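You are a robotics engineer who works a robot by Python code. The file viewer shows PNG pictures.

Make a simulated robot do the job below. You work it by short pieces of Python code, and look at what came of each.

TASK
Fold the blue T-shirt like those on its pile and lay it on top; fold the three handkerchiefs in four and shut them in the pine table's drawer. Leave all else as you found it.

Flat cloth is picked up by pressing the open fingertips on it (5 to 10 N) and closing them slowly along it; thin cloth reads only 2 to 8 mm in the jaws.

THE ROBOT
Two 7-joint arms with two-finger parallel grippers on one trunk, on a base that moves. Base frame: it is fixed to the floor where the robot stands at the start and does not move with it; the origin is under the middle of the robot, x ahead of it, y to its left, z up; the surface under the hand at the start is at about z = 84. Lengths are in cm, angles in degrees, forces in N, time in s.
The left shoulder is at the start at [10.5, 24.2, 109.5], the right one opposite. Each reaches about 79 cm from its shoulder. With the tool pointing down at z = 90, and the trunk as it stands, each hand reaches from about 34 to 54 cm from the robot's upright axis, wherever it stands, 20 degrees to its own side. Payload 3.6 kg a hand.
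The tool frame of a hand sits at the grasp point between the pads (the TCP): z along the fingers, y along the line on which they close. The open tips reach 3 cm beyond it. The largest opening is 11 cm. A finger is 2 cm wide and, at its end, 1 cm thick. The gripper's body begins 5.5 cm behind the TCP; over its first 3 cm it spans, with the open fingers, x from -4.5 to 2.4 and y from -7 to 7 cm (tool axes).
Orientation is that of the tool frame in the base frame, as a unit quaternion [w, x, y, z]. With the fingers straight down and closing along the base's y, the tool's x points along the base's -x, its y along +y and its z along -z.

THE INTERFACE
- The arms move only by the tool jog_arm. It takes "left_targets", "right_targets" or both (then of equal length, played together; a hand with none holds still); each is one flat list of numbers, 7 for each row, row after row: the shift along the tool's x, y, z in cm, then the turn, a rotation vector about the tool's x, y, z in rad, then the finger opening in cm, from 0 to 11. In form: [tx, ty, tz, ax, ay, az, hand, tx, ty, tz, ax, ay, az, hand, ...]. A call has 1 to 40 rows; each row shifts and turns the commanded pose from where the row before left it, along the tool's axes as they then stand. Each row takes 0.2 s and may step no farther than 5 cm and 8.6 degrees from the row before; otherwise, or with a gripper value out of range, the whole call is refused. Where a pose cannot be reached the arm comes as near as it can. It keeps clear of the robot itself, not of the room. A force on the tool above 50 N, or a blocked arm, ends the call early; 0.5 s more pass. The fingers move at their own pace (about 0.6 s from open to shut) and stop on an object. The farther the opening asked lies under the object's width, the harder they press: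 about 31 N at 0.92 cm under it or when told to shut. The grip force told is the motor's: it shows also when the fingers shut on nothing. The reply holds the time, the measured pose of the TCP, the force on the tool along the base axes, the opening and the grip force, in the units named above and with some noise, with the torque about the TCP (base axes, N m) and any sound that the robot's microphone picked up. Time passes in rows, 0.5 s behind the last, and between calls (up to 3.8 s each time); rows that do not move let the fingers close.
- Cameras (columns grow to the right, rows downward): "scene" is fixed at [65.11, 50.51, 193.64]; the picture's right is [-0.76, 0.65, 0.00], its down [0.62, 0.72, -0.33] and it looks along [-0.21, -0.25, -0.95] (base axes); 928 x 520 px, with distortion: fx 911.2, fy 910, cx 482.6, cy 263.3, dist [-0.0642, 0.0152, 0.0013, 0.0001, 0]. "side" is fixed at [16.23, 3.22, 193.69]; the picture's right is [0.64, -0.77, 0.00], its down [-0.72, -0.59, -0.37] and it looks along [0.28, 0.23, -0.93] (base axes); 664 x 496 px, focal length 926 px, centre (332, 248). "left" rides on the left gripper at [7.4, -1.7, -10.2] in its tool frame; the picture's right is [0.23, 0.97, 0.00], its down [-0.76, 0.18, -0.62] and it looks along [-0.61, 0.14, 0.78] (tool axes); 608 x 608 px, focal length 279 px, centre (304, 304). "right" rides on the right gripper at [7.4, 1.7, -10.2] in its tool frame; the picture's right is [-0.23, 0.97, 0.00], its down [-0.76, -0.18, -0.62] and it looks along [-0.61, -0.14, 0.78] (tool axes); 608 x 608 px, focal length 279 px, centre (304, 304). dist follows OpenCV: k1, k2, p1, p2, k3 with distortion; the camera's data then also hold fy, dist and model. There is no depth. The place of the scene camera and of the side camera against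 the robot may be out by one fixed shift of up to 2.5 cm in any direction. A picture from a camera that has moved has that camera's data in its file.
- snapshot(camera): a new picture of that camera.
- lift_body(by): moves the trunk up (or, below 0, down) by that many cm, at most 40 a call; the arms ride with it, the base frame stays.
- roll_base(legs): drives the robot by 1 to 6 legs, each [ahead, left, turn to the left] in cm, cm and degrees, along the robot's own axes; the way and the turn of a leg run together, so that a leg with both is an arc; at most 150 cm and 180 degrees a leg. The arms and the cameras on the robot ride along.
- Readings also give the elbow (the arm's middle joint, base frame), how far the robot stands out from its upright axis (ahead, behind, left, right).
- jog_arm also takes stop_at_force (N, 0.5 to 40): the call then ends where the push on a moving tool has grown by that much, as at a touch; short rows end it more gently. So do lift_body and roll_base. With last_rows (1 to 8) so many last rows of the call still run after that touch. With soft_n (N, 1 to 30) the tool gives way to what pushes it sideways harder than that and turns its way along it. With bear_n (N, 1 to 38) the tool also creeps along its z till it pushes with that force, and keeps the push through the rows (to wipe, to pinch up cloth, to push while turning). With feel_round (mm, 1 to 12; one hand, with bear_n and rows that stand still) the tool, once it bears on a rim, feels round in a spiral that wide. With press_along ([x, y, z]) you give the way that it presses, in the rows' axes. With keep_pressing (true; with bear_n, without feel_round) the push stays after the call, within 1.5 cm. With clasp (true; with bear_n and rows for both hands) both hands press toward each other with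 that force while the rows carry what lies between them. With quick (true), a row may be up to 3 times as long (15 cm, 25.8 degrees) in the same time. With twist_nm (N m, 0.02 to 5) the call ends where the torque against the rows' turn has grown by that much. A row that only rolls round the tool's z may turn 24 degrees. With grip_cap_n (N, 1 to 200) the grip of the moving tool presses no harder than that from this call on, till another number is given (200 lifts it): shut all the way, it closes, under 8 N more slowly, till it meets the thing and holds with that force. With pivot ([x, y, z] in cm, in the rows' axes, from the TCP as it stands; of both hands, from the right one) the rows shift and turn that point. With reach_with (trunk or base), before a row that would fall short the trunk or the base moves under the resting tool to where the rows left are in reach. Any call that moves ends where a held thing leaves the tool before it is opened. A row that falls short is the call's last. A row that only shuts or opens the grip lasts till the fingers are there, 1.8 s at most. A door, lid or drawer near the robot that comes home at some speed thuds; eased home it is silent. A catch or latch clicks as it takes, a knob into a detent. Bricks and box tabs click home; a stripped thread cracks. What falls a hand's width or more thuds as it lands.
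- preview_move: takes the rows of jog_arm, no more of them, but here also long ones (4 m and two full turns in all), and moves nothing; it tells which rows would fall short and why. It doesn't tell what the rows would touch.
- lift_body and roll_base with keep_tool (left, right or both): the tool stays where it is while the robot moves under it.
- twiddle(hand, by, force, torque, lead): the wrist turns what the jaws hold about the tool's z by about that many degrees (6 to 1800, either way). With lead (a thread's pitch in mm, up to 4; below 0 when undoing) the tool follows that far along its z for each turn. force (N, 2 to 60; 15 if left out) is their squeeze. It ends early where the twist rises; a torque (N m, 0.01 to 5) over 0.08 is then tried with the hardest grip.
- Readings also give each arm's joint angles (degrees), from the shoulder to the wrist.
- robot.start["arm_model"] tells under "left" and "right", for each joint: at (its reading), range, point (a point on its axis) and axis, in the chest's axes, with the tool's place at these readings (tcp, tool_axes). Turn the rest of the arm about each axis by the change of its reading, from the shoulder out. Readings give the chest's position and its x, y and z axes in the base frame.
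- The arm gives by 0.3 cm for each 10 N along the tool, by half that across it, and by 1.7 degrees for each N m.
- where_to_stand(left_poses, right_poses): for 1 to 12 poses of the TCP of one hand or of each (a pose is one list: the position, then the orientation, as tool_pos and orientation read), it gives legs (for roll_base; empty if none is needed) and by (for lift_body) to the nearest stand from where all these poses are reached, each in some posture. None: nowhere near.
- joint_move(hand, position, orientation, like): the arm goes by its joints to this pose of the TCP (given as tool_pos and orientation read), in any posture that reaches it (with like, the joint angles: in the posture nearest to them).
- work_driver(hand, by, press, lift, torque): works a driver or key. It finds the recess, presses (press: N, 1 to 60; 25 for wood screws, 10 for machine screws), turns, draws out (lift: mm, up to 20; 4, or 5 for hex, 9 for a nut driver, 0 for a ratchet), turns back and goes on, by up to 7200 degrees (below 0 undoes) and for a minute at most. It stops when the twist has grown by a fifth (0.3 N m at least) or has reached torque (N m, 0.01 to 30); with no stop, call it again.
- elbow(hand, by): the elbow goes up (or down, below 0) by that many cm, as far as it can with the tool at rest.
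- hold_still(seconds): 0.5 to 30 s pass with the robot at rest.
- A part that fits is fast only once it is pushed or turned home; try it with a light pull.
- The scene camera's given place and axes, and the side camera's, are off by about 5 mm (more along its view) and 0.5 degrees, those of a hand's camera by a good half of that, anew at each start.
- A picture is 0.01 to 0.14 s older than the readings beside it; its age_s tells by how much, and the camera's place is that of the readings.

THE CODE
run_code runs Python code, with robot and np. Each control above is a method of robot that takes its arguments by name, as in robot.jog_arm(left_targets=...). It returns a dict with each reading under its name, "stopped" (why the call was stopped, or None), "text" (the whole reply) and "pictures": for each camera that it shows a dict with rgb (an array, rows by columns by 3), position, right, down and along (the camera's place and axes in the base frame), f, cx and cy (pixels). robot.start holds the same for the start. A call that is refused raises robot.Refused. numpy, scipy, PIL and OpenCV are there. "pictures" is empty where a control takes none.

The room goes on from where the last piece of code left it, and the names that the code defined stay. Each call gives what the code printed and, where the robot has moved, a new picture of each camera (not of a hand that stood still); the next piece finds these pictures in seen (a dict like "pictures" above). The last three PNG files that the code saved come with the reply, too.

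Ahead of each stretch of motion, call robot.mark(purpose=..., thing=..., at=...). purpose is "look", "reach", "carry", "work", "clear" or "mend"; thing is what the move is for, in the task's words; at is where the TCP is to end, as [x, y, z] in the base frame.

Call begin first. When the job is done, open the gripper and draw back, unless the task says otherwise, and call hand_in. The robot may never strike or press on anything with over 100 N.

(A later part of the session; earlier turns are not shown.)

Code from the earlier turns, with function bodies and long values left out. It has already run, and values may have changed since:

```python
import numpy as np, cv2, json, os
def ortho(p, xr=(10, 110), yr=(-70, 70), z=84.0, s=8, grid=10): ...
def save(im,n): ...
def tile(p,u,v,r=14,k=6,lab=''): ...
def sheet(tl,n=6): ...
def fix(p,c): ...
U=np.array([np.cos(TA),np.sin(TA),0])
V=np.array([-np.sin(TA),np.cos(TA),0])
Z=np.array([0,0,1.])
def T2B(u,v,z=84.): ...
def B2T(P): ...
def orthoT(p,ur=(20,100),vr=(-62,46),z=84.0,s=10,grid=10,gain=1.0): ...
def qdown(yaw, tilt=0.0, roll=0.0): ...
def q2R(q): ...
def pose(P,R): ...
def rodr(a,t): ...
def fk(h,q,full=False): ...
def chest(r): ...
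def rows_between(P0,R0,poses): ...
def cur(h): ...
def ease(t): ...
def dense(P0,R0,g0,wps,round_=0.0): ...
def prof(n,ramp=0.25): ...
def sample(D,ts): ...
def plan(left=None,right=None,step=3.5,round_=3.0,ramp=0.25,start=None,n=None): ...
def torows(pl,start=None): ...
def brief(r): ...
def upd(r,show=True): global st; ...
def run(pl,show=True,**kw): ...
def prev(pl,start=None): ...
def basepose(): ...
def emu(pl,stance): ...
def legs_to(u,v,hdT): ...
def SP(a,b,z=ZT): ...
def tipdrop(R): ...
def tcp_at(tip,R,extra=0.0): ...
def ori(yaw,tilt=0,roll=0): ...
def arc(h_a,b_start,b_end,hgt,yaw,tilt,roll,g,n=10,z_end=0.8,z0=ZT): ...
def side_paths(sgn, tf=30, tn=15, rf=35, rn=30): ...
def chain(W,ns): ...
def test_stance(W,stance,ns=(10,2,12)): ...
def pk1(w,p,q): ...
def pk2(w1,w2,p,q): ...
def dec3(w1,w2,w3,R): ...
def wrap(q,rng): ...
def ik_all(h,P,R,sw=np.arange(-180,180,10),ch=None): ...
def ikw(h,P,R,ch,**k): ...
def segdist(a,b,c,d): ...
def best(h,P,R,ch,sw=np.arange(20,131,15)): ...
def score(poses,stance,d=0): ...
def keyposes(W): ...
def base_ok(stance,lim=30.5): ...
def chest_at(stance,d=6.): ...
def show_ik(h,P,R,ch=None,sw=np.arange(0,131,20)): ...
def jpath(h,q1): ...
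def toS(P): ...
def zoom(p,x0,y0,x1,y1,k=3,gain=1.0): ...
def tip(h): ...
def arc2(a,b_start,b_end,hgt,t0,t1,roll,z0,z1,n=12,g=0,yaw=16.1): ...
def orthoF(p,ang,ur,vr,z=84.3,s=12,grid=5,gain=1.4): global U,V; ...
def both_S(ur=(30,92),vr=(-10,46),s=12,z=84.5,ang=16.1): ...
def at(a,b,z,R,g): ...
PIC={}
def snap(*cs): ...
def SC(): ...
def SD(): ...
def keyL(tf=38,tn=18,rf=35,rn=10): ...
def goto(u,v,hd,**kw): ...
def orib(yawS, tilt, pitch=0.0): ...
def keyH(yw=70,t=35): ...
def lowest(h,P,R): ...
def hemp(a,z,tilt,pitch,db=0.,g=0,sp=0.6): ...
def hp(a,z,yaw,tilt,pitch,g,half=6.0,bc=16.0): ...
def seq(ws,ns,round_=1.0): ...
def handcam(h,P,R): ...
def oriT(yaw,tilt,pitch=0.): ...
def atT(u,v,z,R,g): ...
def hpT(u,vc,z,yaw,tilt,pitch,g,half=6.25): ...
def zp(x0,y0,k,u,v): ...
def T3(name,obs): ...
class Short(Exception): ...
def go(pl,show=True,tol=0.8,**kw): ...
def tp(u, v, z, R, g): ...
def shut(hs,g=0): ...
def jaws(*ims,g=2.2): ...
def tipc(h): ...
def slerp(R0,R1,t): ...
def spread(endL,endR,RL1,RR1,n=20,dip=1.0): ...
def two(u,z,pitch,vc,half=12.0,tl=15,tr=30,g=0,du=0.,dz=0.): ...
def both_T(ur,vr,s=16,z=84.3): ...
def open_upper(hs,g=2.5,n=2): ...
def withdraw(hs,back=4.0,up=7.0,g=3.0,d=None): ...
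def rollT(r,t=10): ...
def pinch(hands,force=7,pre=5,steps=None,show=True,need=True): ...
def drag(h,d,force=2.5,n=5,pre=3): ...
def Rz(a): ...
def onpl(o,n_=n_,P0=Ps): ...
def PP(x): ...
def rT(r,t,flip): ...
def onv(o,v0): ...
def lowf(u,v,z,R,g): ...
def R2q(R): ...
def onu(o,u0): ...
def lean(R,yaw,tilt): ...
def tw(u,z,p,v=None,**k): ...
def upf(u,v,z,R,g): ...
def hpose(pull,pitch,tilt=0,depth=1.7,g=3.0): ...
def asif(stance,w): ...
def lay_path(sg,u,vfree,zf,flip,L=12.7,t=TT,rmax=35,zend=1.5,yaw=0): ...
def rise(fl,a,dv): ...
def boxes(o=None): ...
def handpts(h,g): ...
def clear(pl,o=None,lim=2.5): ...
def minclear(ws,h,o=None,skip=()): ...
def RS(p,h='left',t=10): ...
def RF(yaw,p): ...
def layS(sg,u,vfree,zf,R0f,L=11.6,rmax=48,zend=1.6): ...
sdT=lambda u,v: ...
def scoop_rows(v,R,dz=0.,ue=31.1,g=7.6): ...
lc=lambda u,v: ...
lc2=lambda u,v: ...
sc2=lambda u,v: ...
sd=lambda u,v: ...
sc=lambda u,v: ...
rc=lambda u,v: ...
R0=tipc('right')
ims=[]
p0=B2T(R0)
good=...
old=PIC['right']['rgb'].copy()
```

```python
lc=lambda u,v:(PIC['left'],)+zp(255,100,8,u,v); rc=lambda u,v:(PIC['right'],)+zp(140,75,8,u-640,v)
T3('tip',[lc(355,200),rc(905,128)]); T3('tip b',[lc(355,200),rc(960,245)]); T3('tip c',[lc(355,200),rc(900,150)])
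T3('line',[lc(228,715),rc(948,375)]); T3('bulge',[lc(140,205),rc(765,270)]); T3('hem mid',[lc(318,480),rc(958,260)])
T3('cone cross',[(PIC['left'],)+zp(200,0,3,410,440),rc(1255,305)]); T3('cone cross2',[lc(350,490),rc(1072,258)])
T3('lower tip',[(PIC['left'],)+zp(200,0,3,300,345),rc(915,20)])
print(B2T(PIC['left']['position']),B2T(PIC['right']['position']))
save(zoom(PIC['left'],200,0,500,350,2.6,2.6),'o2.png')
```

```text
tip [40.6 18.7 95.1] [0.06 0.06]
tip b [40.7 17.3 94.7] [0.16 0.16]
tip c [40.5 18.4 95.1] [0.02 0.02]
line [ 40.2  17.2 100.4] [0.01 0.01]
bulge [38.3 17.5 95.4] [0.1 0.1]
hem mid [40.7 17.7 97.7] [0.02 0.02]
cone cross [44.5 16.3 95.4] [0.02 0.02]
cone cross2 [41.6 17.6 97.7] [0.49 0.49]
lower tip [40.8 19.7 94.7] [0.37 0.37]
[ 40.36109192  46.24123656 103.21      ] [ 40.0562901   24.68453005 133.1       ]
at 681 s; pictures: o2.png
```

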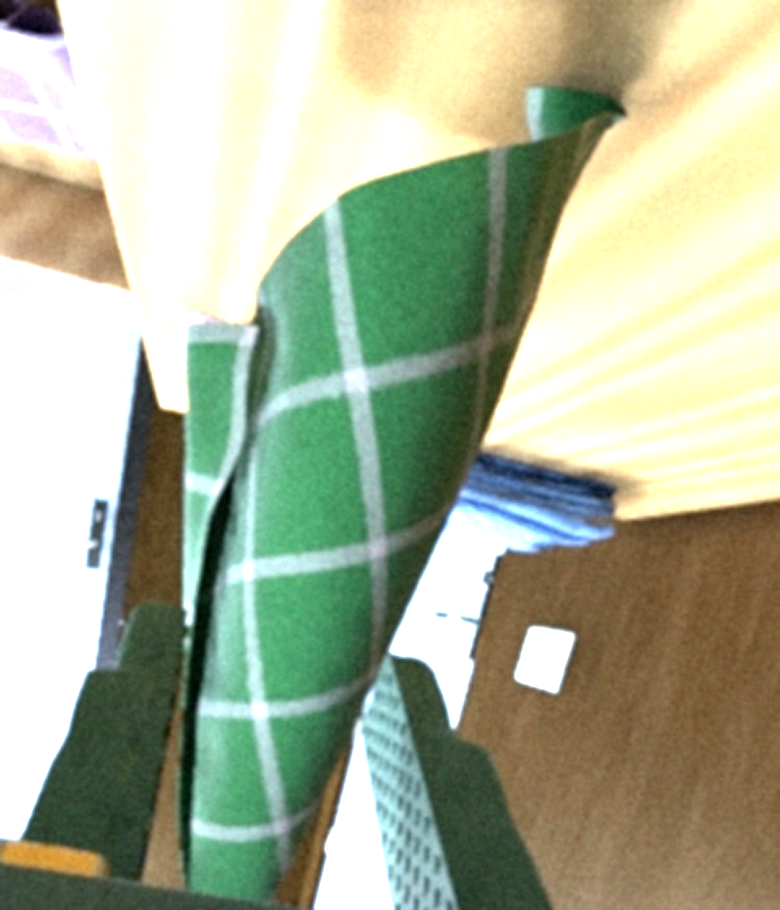

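```python
for y,xa,xb in [(720,238,275),(850,190,252),(950,178,238)]:
    print(onv(lc(xa,y),17.0).round(2),onv(lc(xb,y),16.0).round(2))
l2=lambda u,v:(PIC['left'],)+zp(200,0,2.6,u,v)
for y,xa,xb in [(600,195,215),(700,183,198),(800,180,194)]: print(onv(l2(xa,y),16.5).round(2),onv(l2(xb,y),16.0).round(2))
T3('line2',[(PIC['left'],)+zp(200,0,2.6,186,625),rc(1040,650)])
RL=oriT(-91,72); G=T2B(38.9,15.0,101.6); d=RL[:,2]; dh=-V
pl=plan(left=[(G-3*d-dh*6,RL,3.4),(G-3*d,RL,3.4),(G-3*d-Z*5.5,RL,3.4)],n=14,round_=1.5); print(prev(pl),lowest('left',G-3*d-Z*5.5,RL))
```

```text
[ 40.3  17.  100.4] [ 40.7  16.  100.2]
[ 40.  17. 102.] [ 40.7  16.  101.8]
[ 40.   17.  103.2] [ 40.8  16.  103. ]
[ 40.   16.5 104.4] [ 40.8  16.  104.2]
[ 40.3  16.5 108.4] [ 40.9  16.  108.4]
[ 40.9  16.5 112.7] [ 41.5  16.  112.7]
line2 [ 40.   15.8 105.5] [0.15 0.15]
every row is in reach (np.float64(96.4), np.float64(90.7), np.float64(97.9))
at 681 s; pictures: scene, side
```

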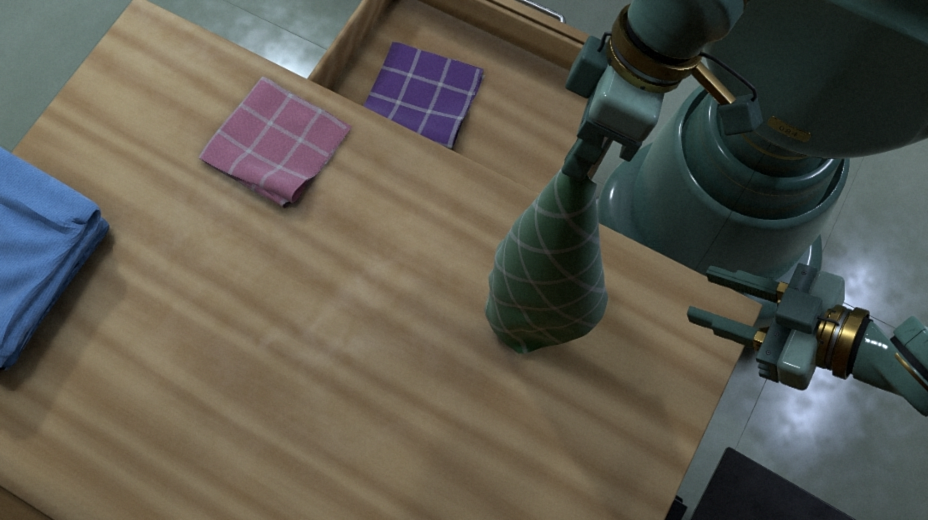

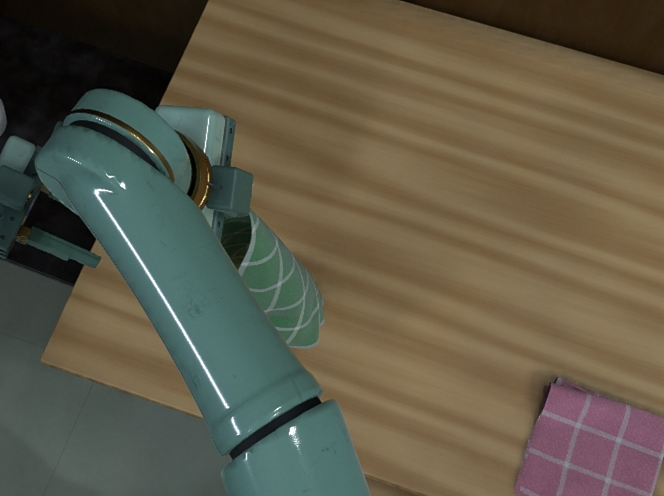

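```python
RL=oriT(-92,74); d=RL[:,2]; G=T2B(38.75,19.2,102.4)
robot.mark(purpose='mend',thing='green handkerchief, corner',at=[float(x) for x in T2B(38.7,16,96.3)-3*d])
go(plan(left=[(G-3*d+V*5,RL,3.4),(G-3*d,RL,3.4)],n=8,round_=1.5)); snap('scene','side','left','right')
save(np.hstack([zoom(PIC['left'],230,90,410,350,3.5,2.8),zoom(PIC['right'],120,50,270,232,5,2.4)]),'o1.png')
```

```text
stopped=None t=683.1
 l T[ 38.9   22.02 103.23] F[-2.6, -1.7, -0.7] gap 3.30 grip 0.1 elbT [ 27.  66. 102.] q [76, 18, -67, 97, 114, -45, -23]
 r T[ 42.95  15.56 124.73] F[0.8, -0.4, -0.5] gap 0.11 grip 31.4 elbT [ 16.  -2. 137.] q [159, 28, -119, 89, 151, -109, 167]
at 684 s; pictures: scene, left, side, o1.png
```

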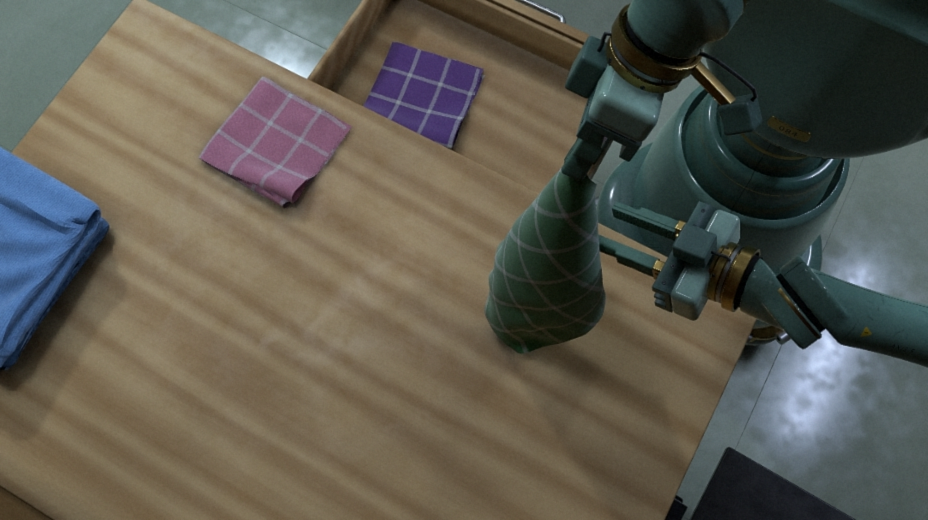

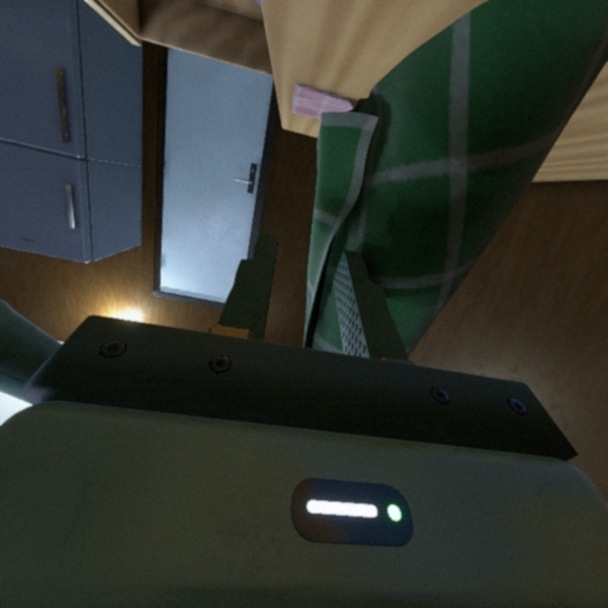

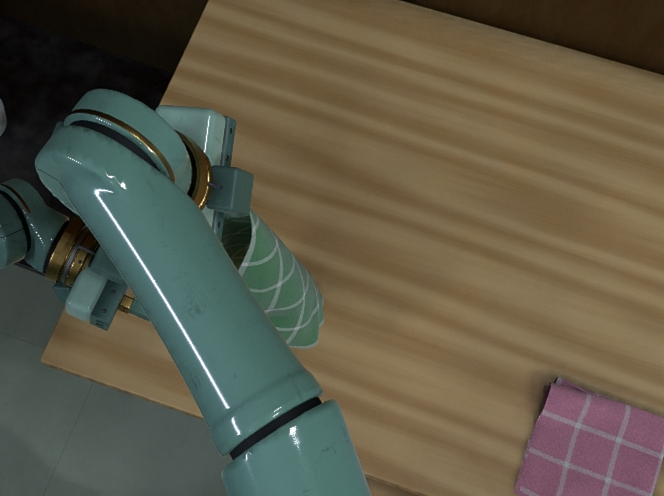

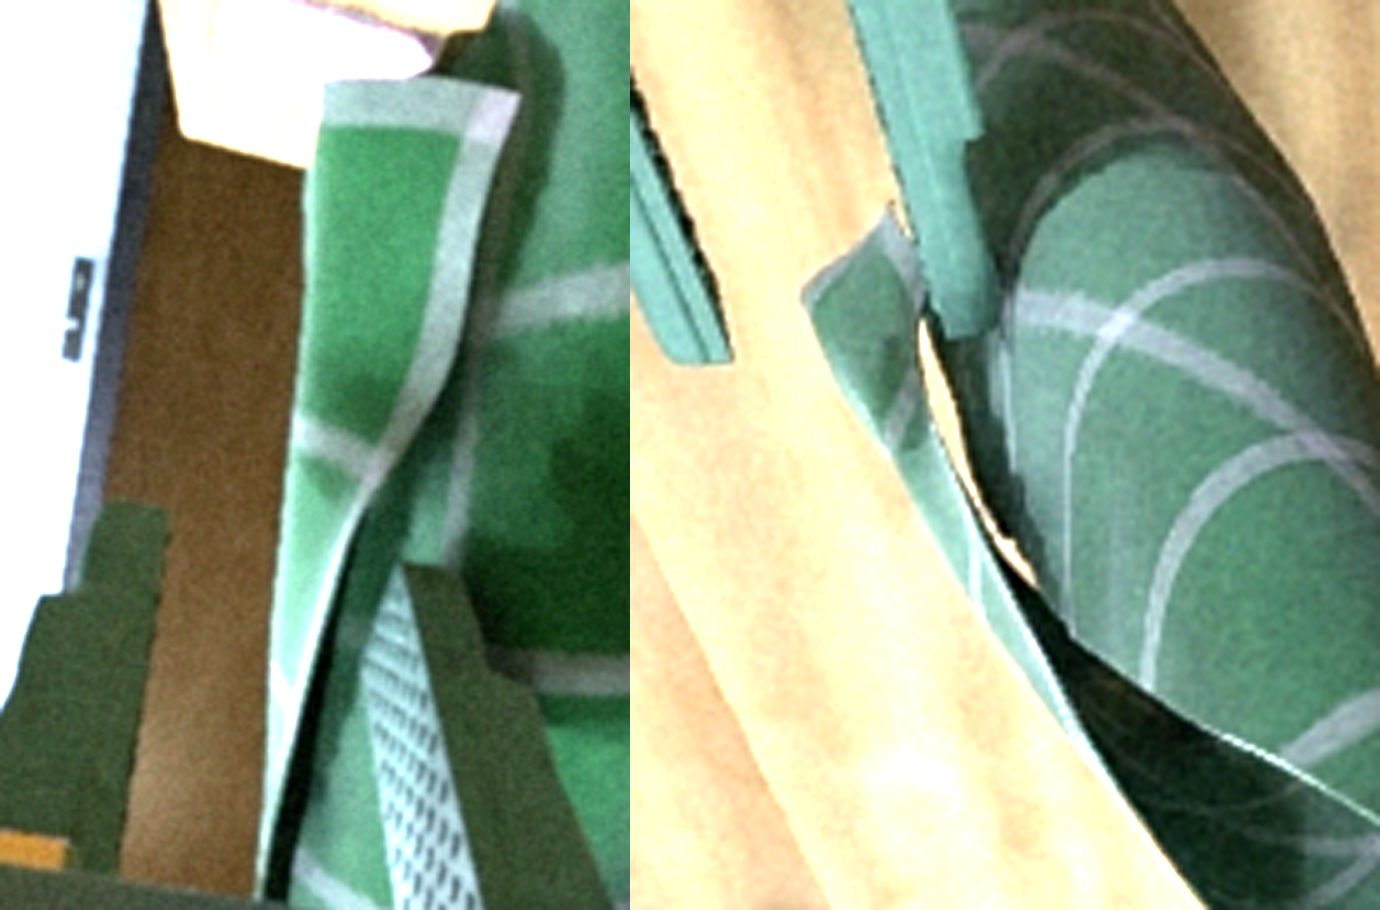

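```python
P,R=cur('left')
go(plan(left=[(P-V*4.6-U*0.1,R,3.4)],n=8)); snap('scene','side','left','right')
save(np.hstack([zoom(PIC['left'],230,60,450,350,3.1,2.8)[:890],zoom(PIC['right'],120,50,280,232,5,2.4)[:890]]),'o1.png')
```

```text
stopped=None t=685.5
 l T[ 38.83  17.4  103.23] F[-2.6, -1.5, -0.5] gap 3.30 grip 0.0 elbT [ 28.  62. 102.] q [78, 11, -69, 92, 110, -43, -21]
 r T[ 42.94  15.58 124.73] F[0.7, -0.4, -0.8] gap 0.11 grip 31.3 elbT [ 16.  -2. 137.] q [159, 28, -119, 89, 151, -109, 167]
at 686 s; pictures: scene, left, side, o1.png
```

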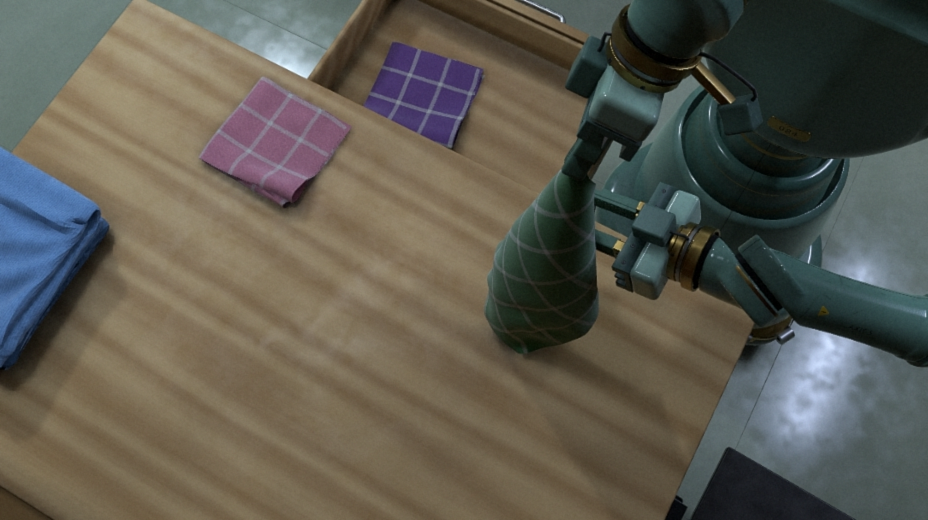

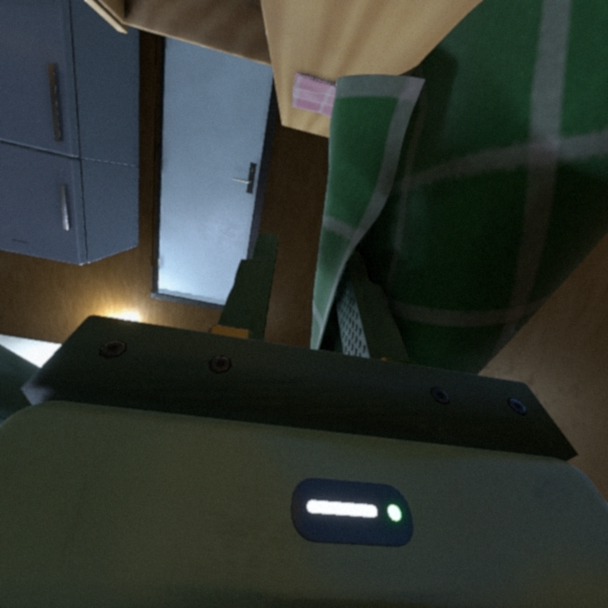

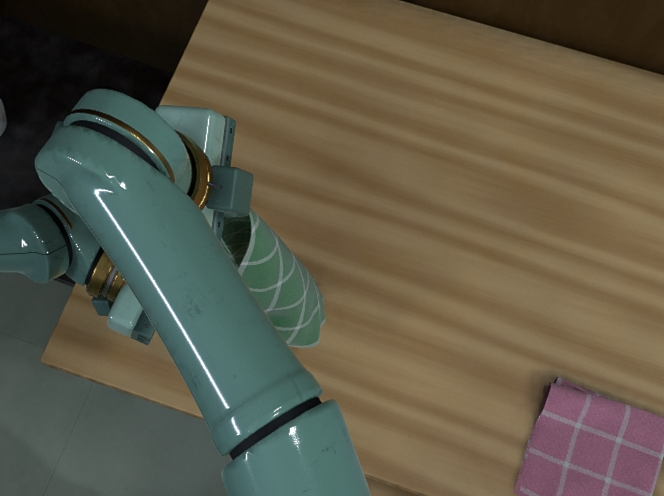

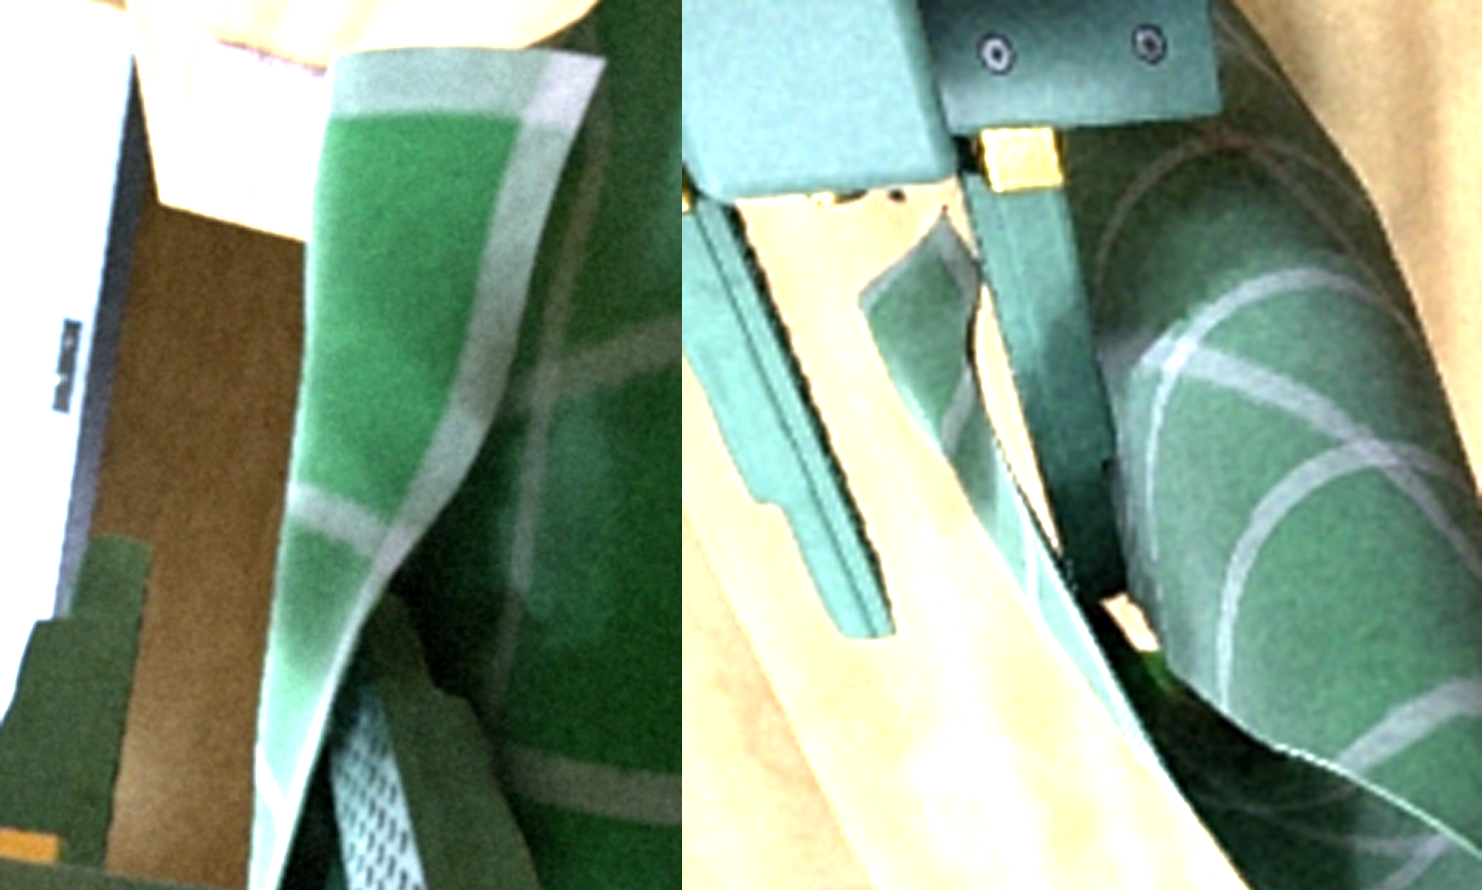

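```python
P,R=cur('left')
go(plan(left=[(P+U*0.6-Z*1.5+V*0.2,R,3.4),(P+U*0.8-Z*6.0+V*0.9,R,3.4),(P-U*0.4-Z*6.3+V*1.6,R,3.4)],n=12,round_=0.8)); snap('scene','side','left','right')
save(np.hstack([zoom(PIC['left'],200,120,450,350,3.5,3.0)[:800],zoom(PIC['right'],120,50,280,232,4.5,2.6)[:800]]),'o1.png'); print(B2T(tipc('left')))
```

```text
stopped=None t=688.5
 l T[38.42 19.   97.  ] F[-2.5, -1.8, -0.6] gap 3.30 grip 0.1 elbT [26. 63. 98.] q [69, 13, -69, 92, 109, -42, -30]
 r T[ 42.94  15.58 124.73] F[0.6, -0.4, -0.7] gap 0.11 grip 31.3 elbT [ 17.  -2. 137.] q [159, 28, -119, 89, 151, -109, 167]
[38.33151448 16.12289965 96.17017957]
at 689 s; pictures: scene, left, side, o1.png
```

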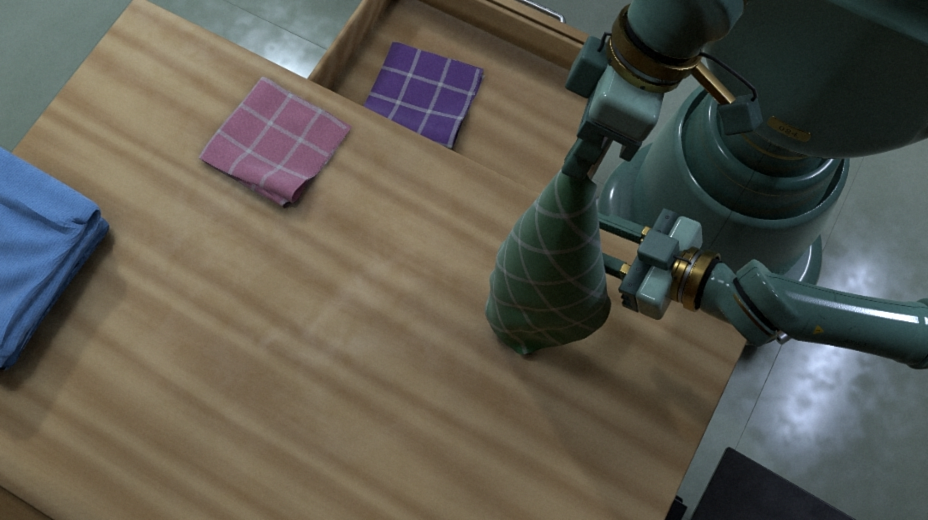

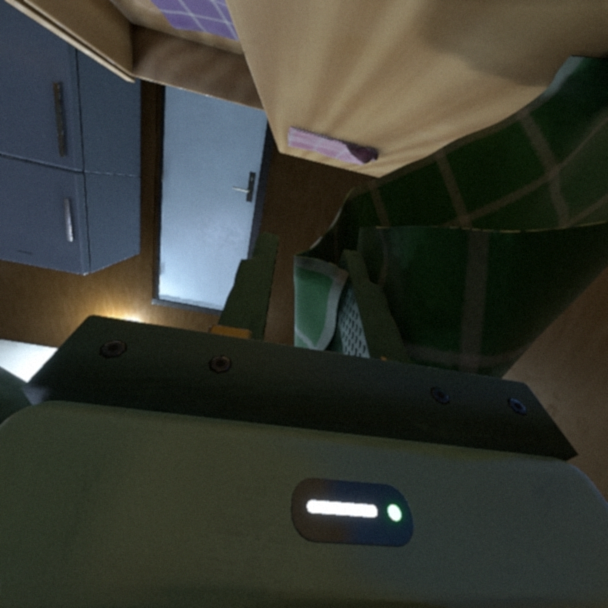

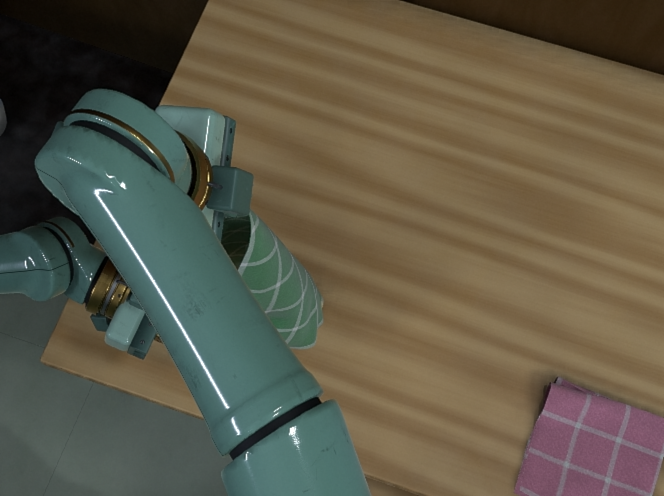

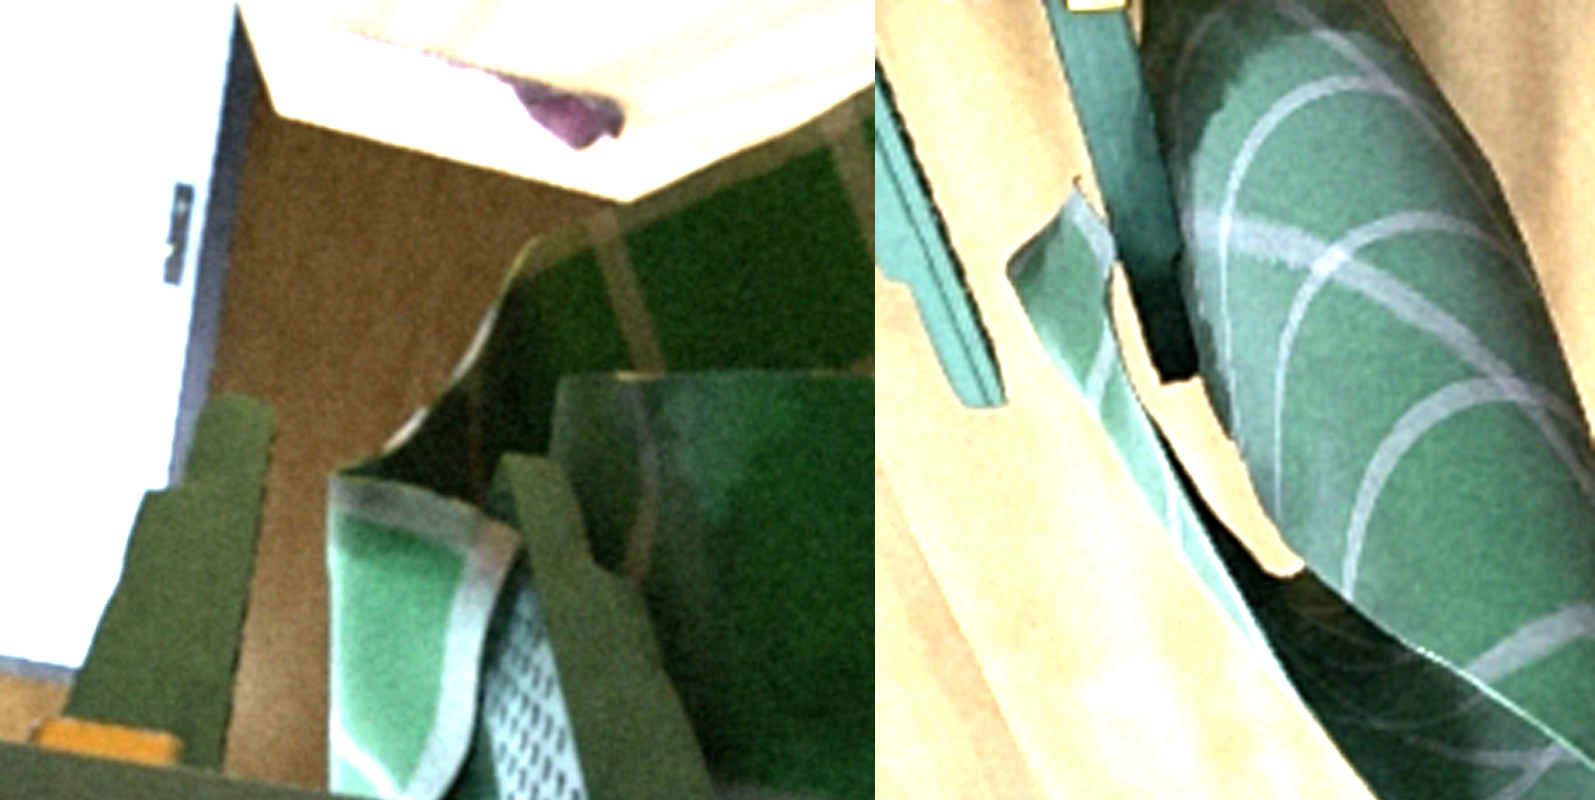

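```python
lc=lambda u,v:(PIC['left'],)+zp(200,120,3.5,u,v); rc=lambda u,v:(PIC['right'],)+zp(120,50,4.5,u-875,v)
P,R=cur('left')
for nm,o in [('tip',[lc(520,535),rc(1078,180)]),('bulge',[lc(330,475),rc(1008,268)])]:
    X=T3(nm,o); print((R.T@(T2B(*X)-P)).round(2))
y=U
rows=[(P+U*du_+V*dv_-Z*0.1,R,g) for du_,dv_,g in [(0.1,0.2,2.7),(0.1,0.5,2.1),(0.1,0.8,1.6),(0.1,1.0,1.2),(0.1,1.1,0)]]
go({'left':rows},show=False); r=shut(['left']); snap('scene','left','right')
save(np.hstack([zoom(PIC['left'],200,120,450,350,3.5,3.0)[:800],zoom(PIC['right'],120,50,280,232,4.5,2.6)[:800]]),'o1.png'); print(np.linalg.norm(tipc('left')-tipc('right')))
```

```text
tip [40.1 18.9 95.7] [0.12 0.12]
[1.29 1.64 0.38]
bulge [37.8 17.6 95.7] [0.08 0.08]
[ 0.83 -0.6   1.76]
stopped=None t=690.7
 l T[38.5  20.08 96.84] F[-2.6, -1.5, -0.6] gap 0.18 grip 30.7 elbT [26. 64. 98.] q [69, 15, -69, 93, 111, -42, -32]
 r T[ 42.94  15.58 124.73] F[0.4, -0.4, -0.8] gap 0.11 grip 31.1 elbT [ 17.  -2. 137.] q [159, 28, -119, 89, 151, -109, 167]
26.636095623163637
at 691 s; pictures: scene, left, side, o1.png
```

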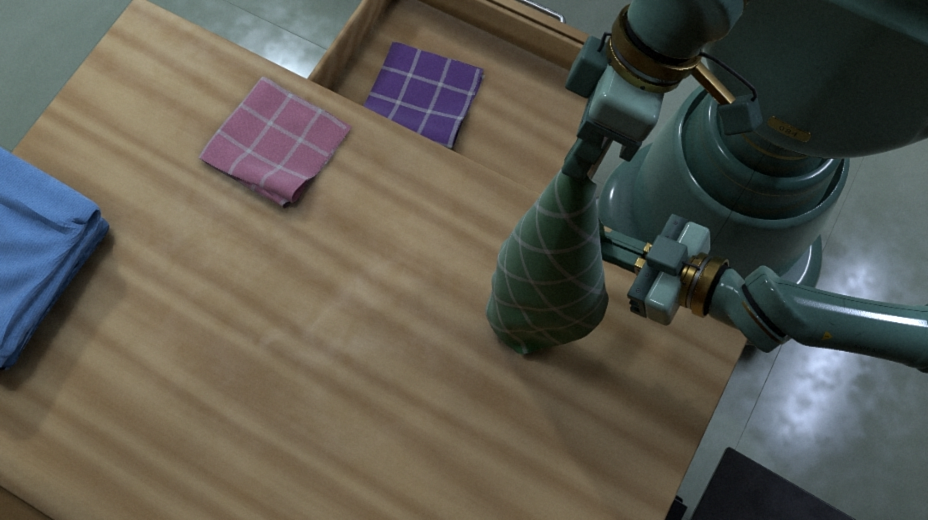

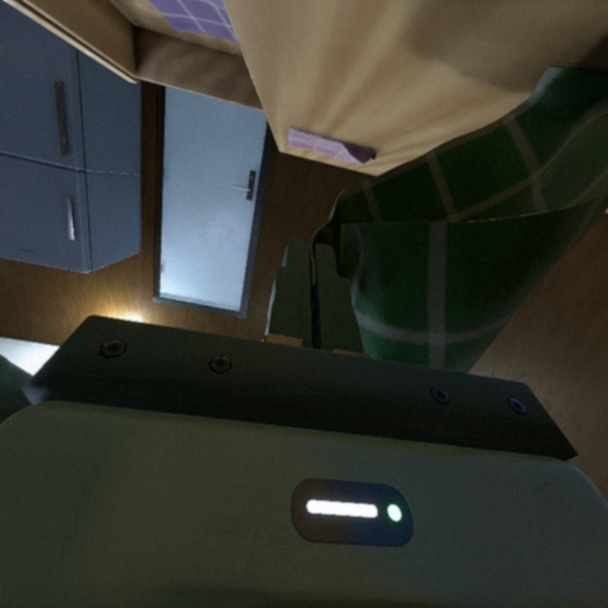

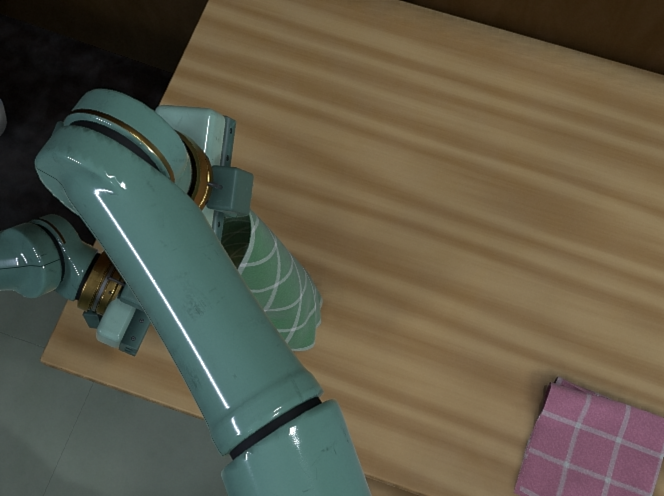

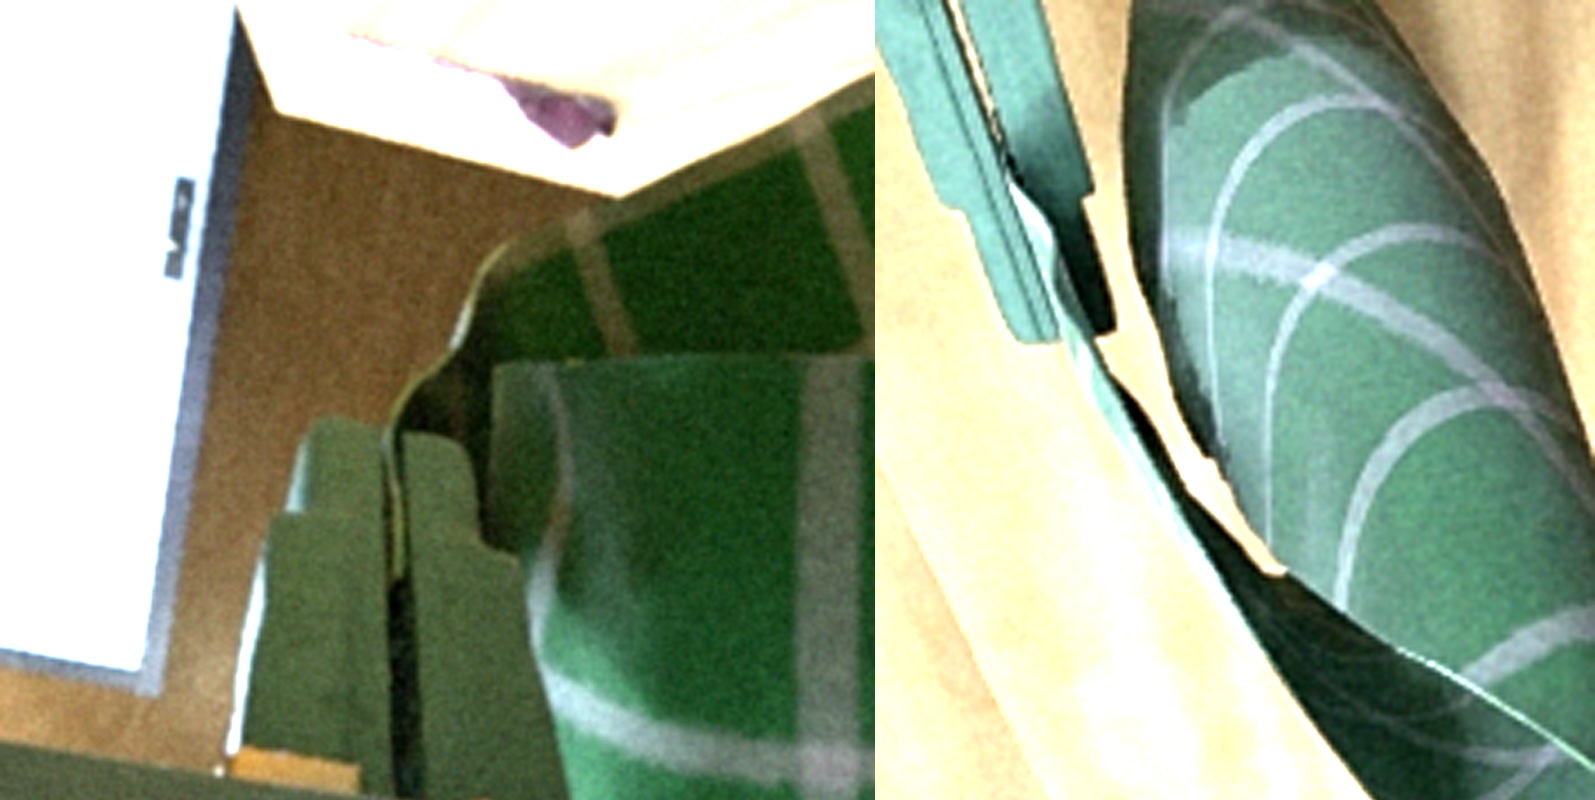

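```python
RL1=oriT(-90,25,15); good=None
for RR1 in (oriT(-55,-10,20),oriT(-40,-10,20),oriT(-30,0,20)):
    pl=spread((42,28,127),(42,7,117.5),RL1,RR1,n=20,dip=1.0); P,R,_=pl['right'][-1]; sL=pl['left'][-1]
    RR=oriT(78,62)
    p2=plan(right=[(P-V*2.0+Z*1.5,R,4.0),tp(41,3,116,oriT(30,20,15),4),tp(40.5,8,106,RR,4)],n=24,start={'right':(P,R,3.0)})
    p1={'left':pl['left'],'right':pl['right']}; p2={'right':[(P,R,3.0)]*3+p2['right']}
    t=prev({'left':p1['left']+[sL]*len(p2['right']),'right':p1['right']+p2['right']}); print(t[:200])
    if t.startswith('every'): good=(p1,p2); break
robot.mark(purpose='mend',thing='green handkerchief, twisted top edge',at=[float(x) for x in good[0]['left'][-1][0]])
go(good[0]); snap('scene','side'); save(zoom(SC(),440,60,800,340,3,2.8),'o1.png')
```

```text
every row is in reach
stopped=None t=695.2
 l T[ 41.29  29.07 129.6 ] F[-1.3, -2.8, -2.2] gap 0.18 grip 30.6 elbT [ 25.  59. 132.] q [136, 7, -78, 64, 148, -108, 8]
 r T[ 41.24   6.48 120.4 ] F[0.0, 1.2, 1.4] gap 0.10 grip 30.6 elbT [ 15. -13. 129.] q [150, 52, -110, 95, 153, -110, 132]
at 696 s; pictures: scene, right, left, side, o1.png
```

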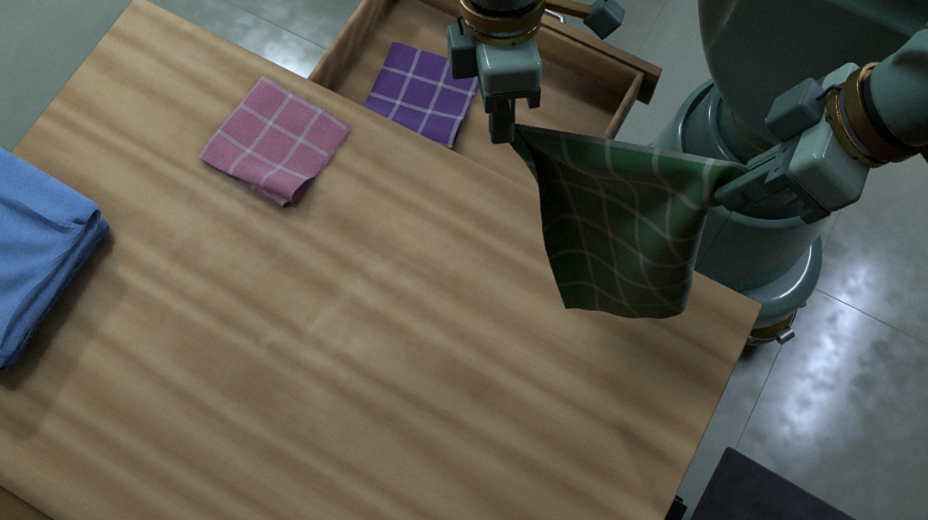

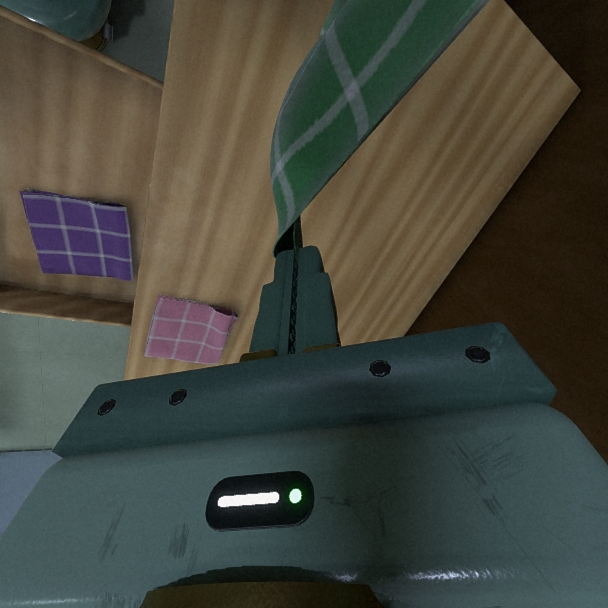

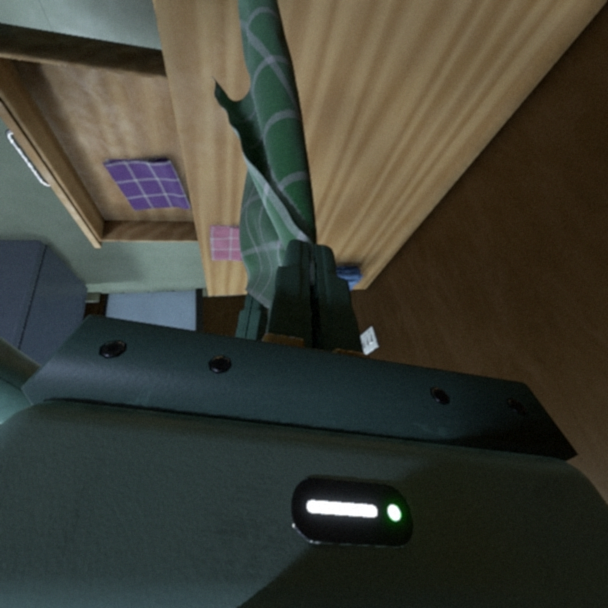

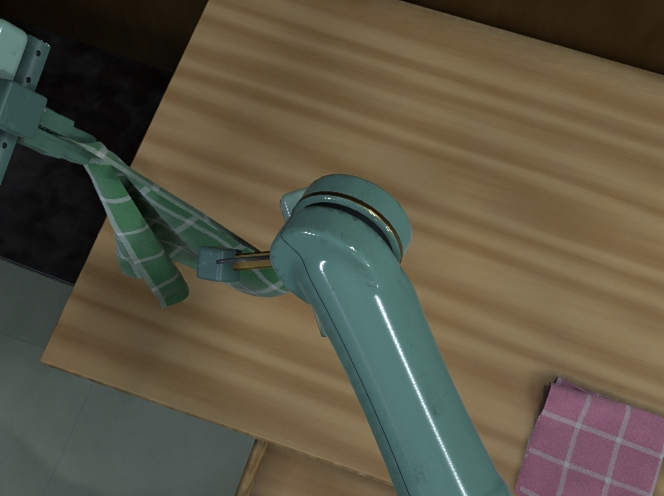

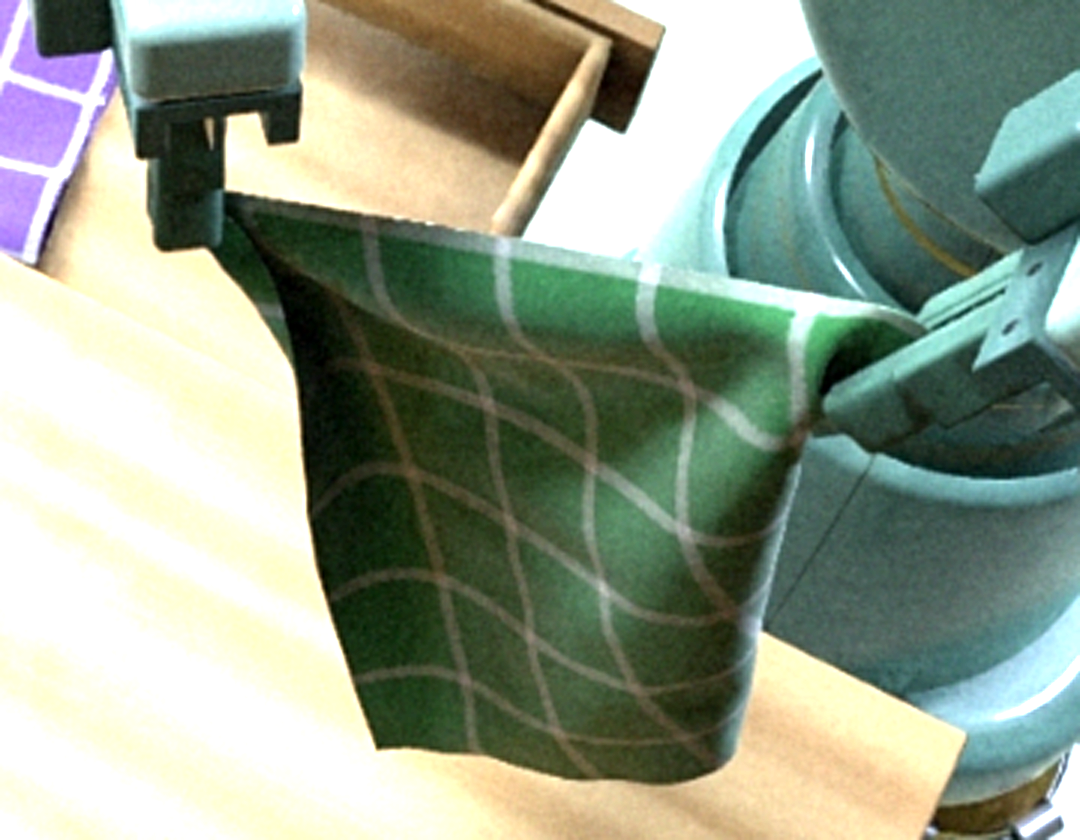

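```python
P,R=cur('right'); good=None
for RR,pos in [(oriT(80,62),(41,9,105)),(oriT(72,62),(39,10,105))]:
    p1=plan(right=[tp(42,10,112.5,R,0),tp(42,14.5,108.5,R,0)],n=7); P1,R1,_=p1['right'][-1]
    p2=plan(right=[(P1-V*3.0+Z*2.0,R1,4.0),tp(41,6,110,oriT(30,20,15),4),tp(*pos,RR,4)],n=24,start={'right':(P1,R1,3.5)})
    pl={'right':p1['right']+[(P1,R1,3.5)]*3+p2['right']}; t=prev(pl); print(t[:200])
    if t.startswith('every'): good=pl; break
robot.mark(purpose='mend',thing='green handkerchief, twisted top edge',at=[float(x) for x in good['right'][-1][0]])
go(good); upd(robot.hold_still(seconds=1.5),False); snap('scene','side','left','right')
save(np.hstack([zoom(SC(),570,140,750,340,4,2.6),zoom(SD(),70,130,250,330,4,1.6)]),'o1.png'); save(zoom(PIC['right'],220,30,440,360,3,2.4),'o2.png')
```

```text
every row is in reach
stopped=None t=705.2
 l T[ 41.33  29.15 129.65] F[-1.7, -0.8, -0.8] gap 0.18 grip 31.1 elbT [ 25.  59. 132.] q [136, 7, -78, 64, 148, -108, 8]
 r T[ 40.54   6.34 106.41] F[0.3, -1.2, 0.9] gap 4.10 grip 0.1 elbT [ 10. -20. 113.] q [95, 76, -80, 101, 165, -73, -47]
at 707 s; pictures: scene, right, side, o1.png, o2.png
```

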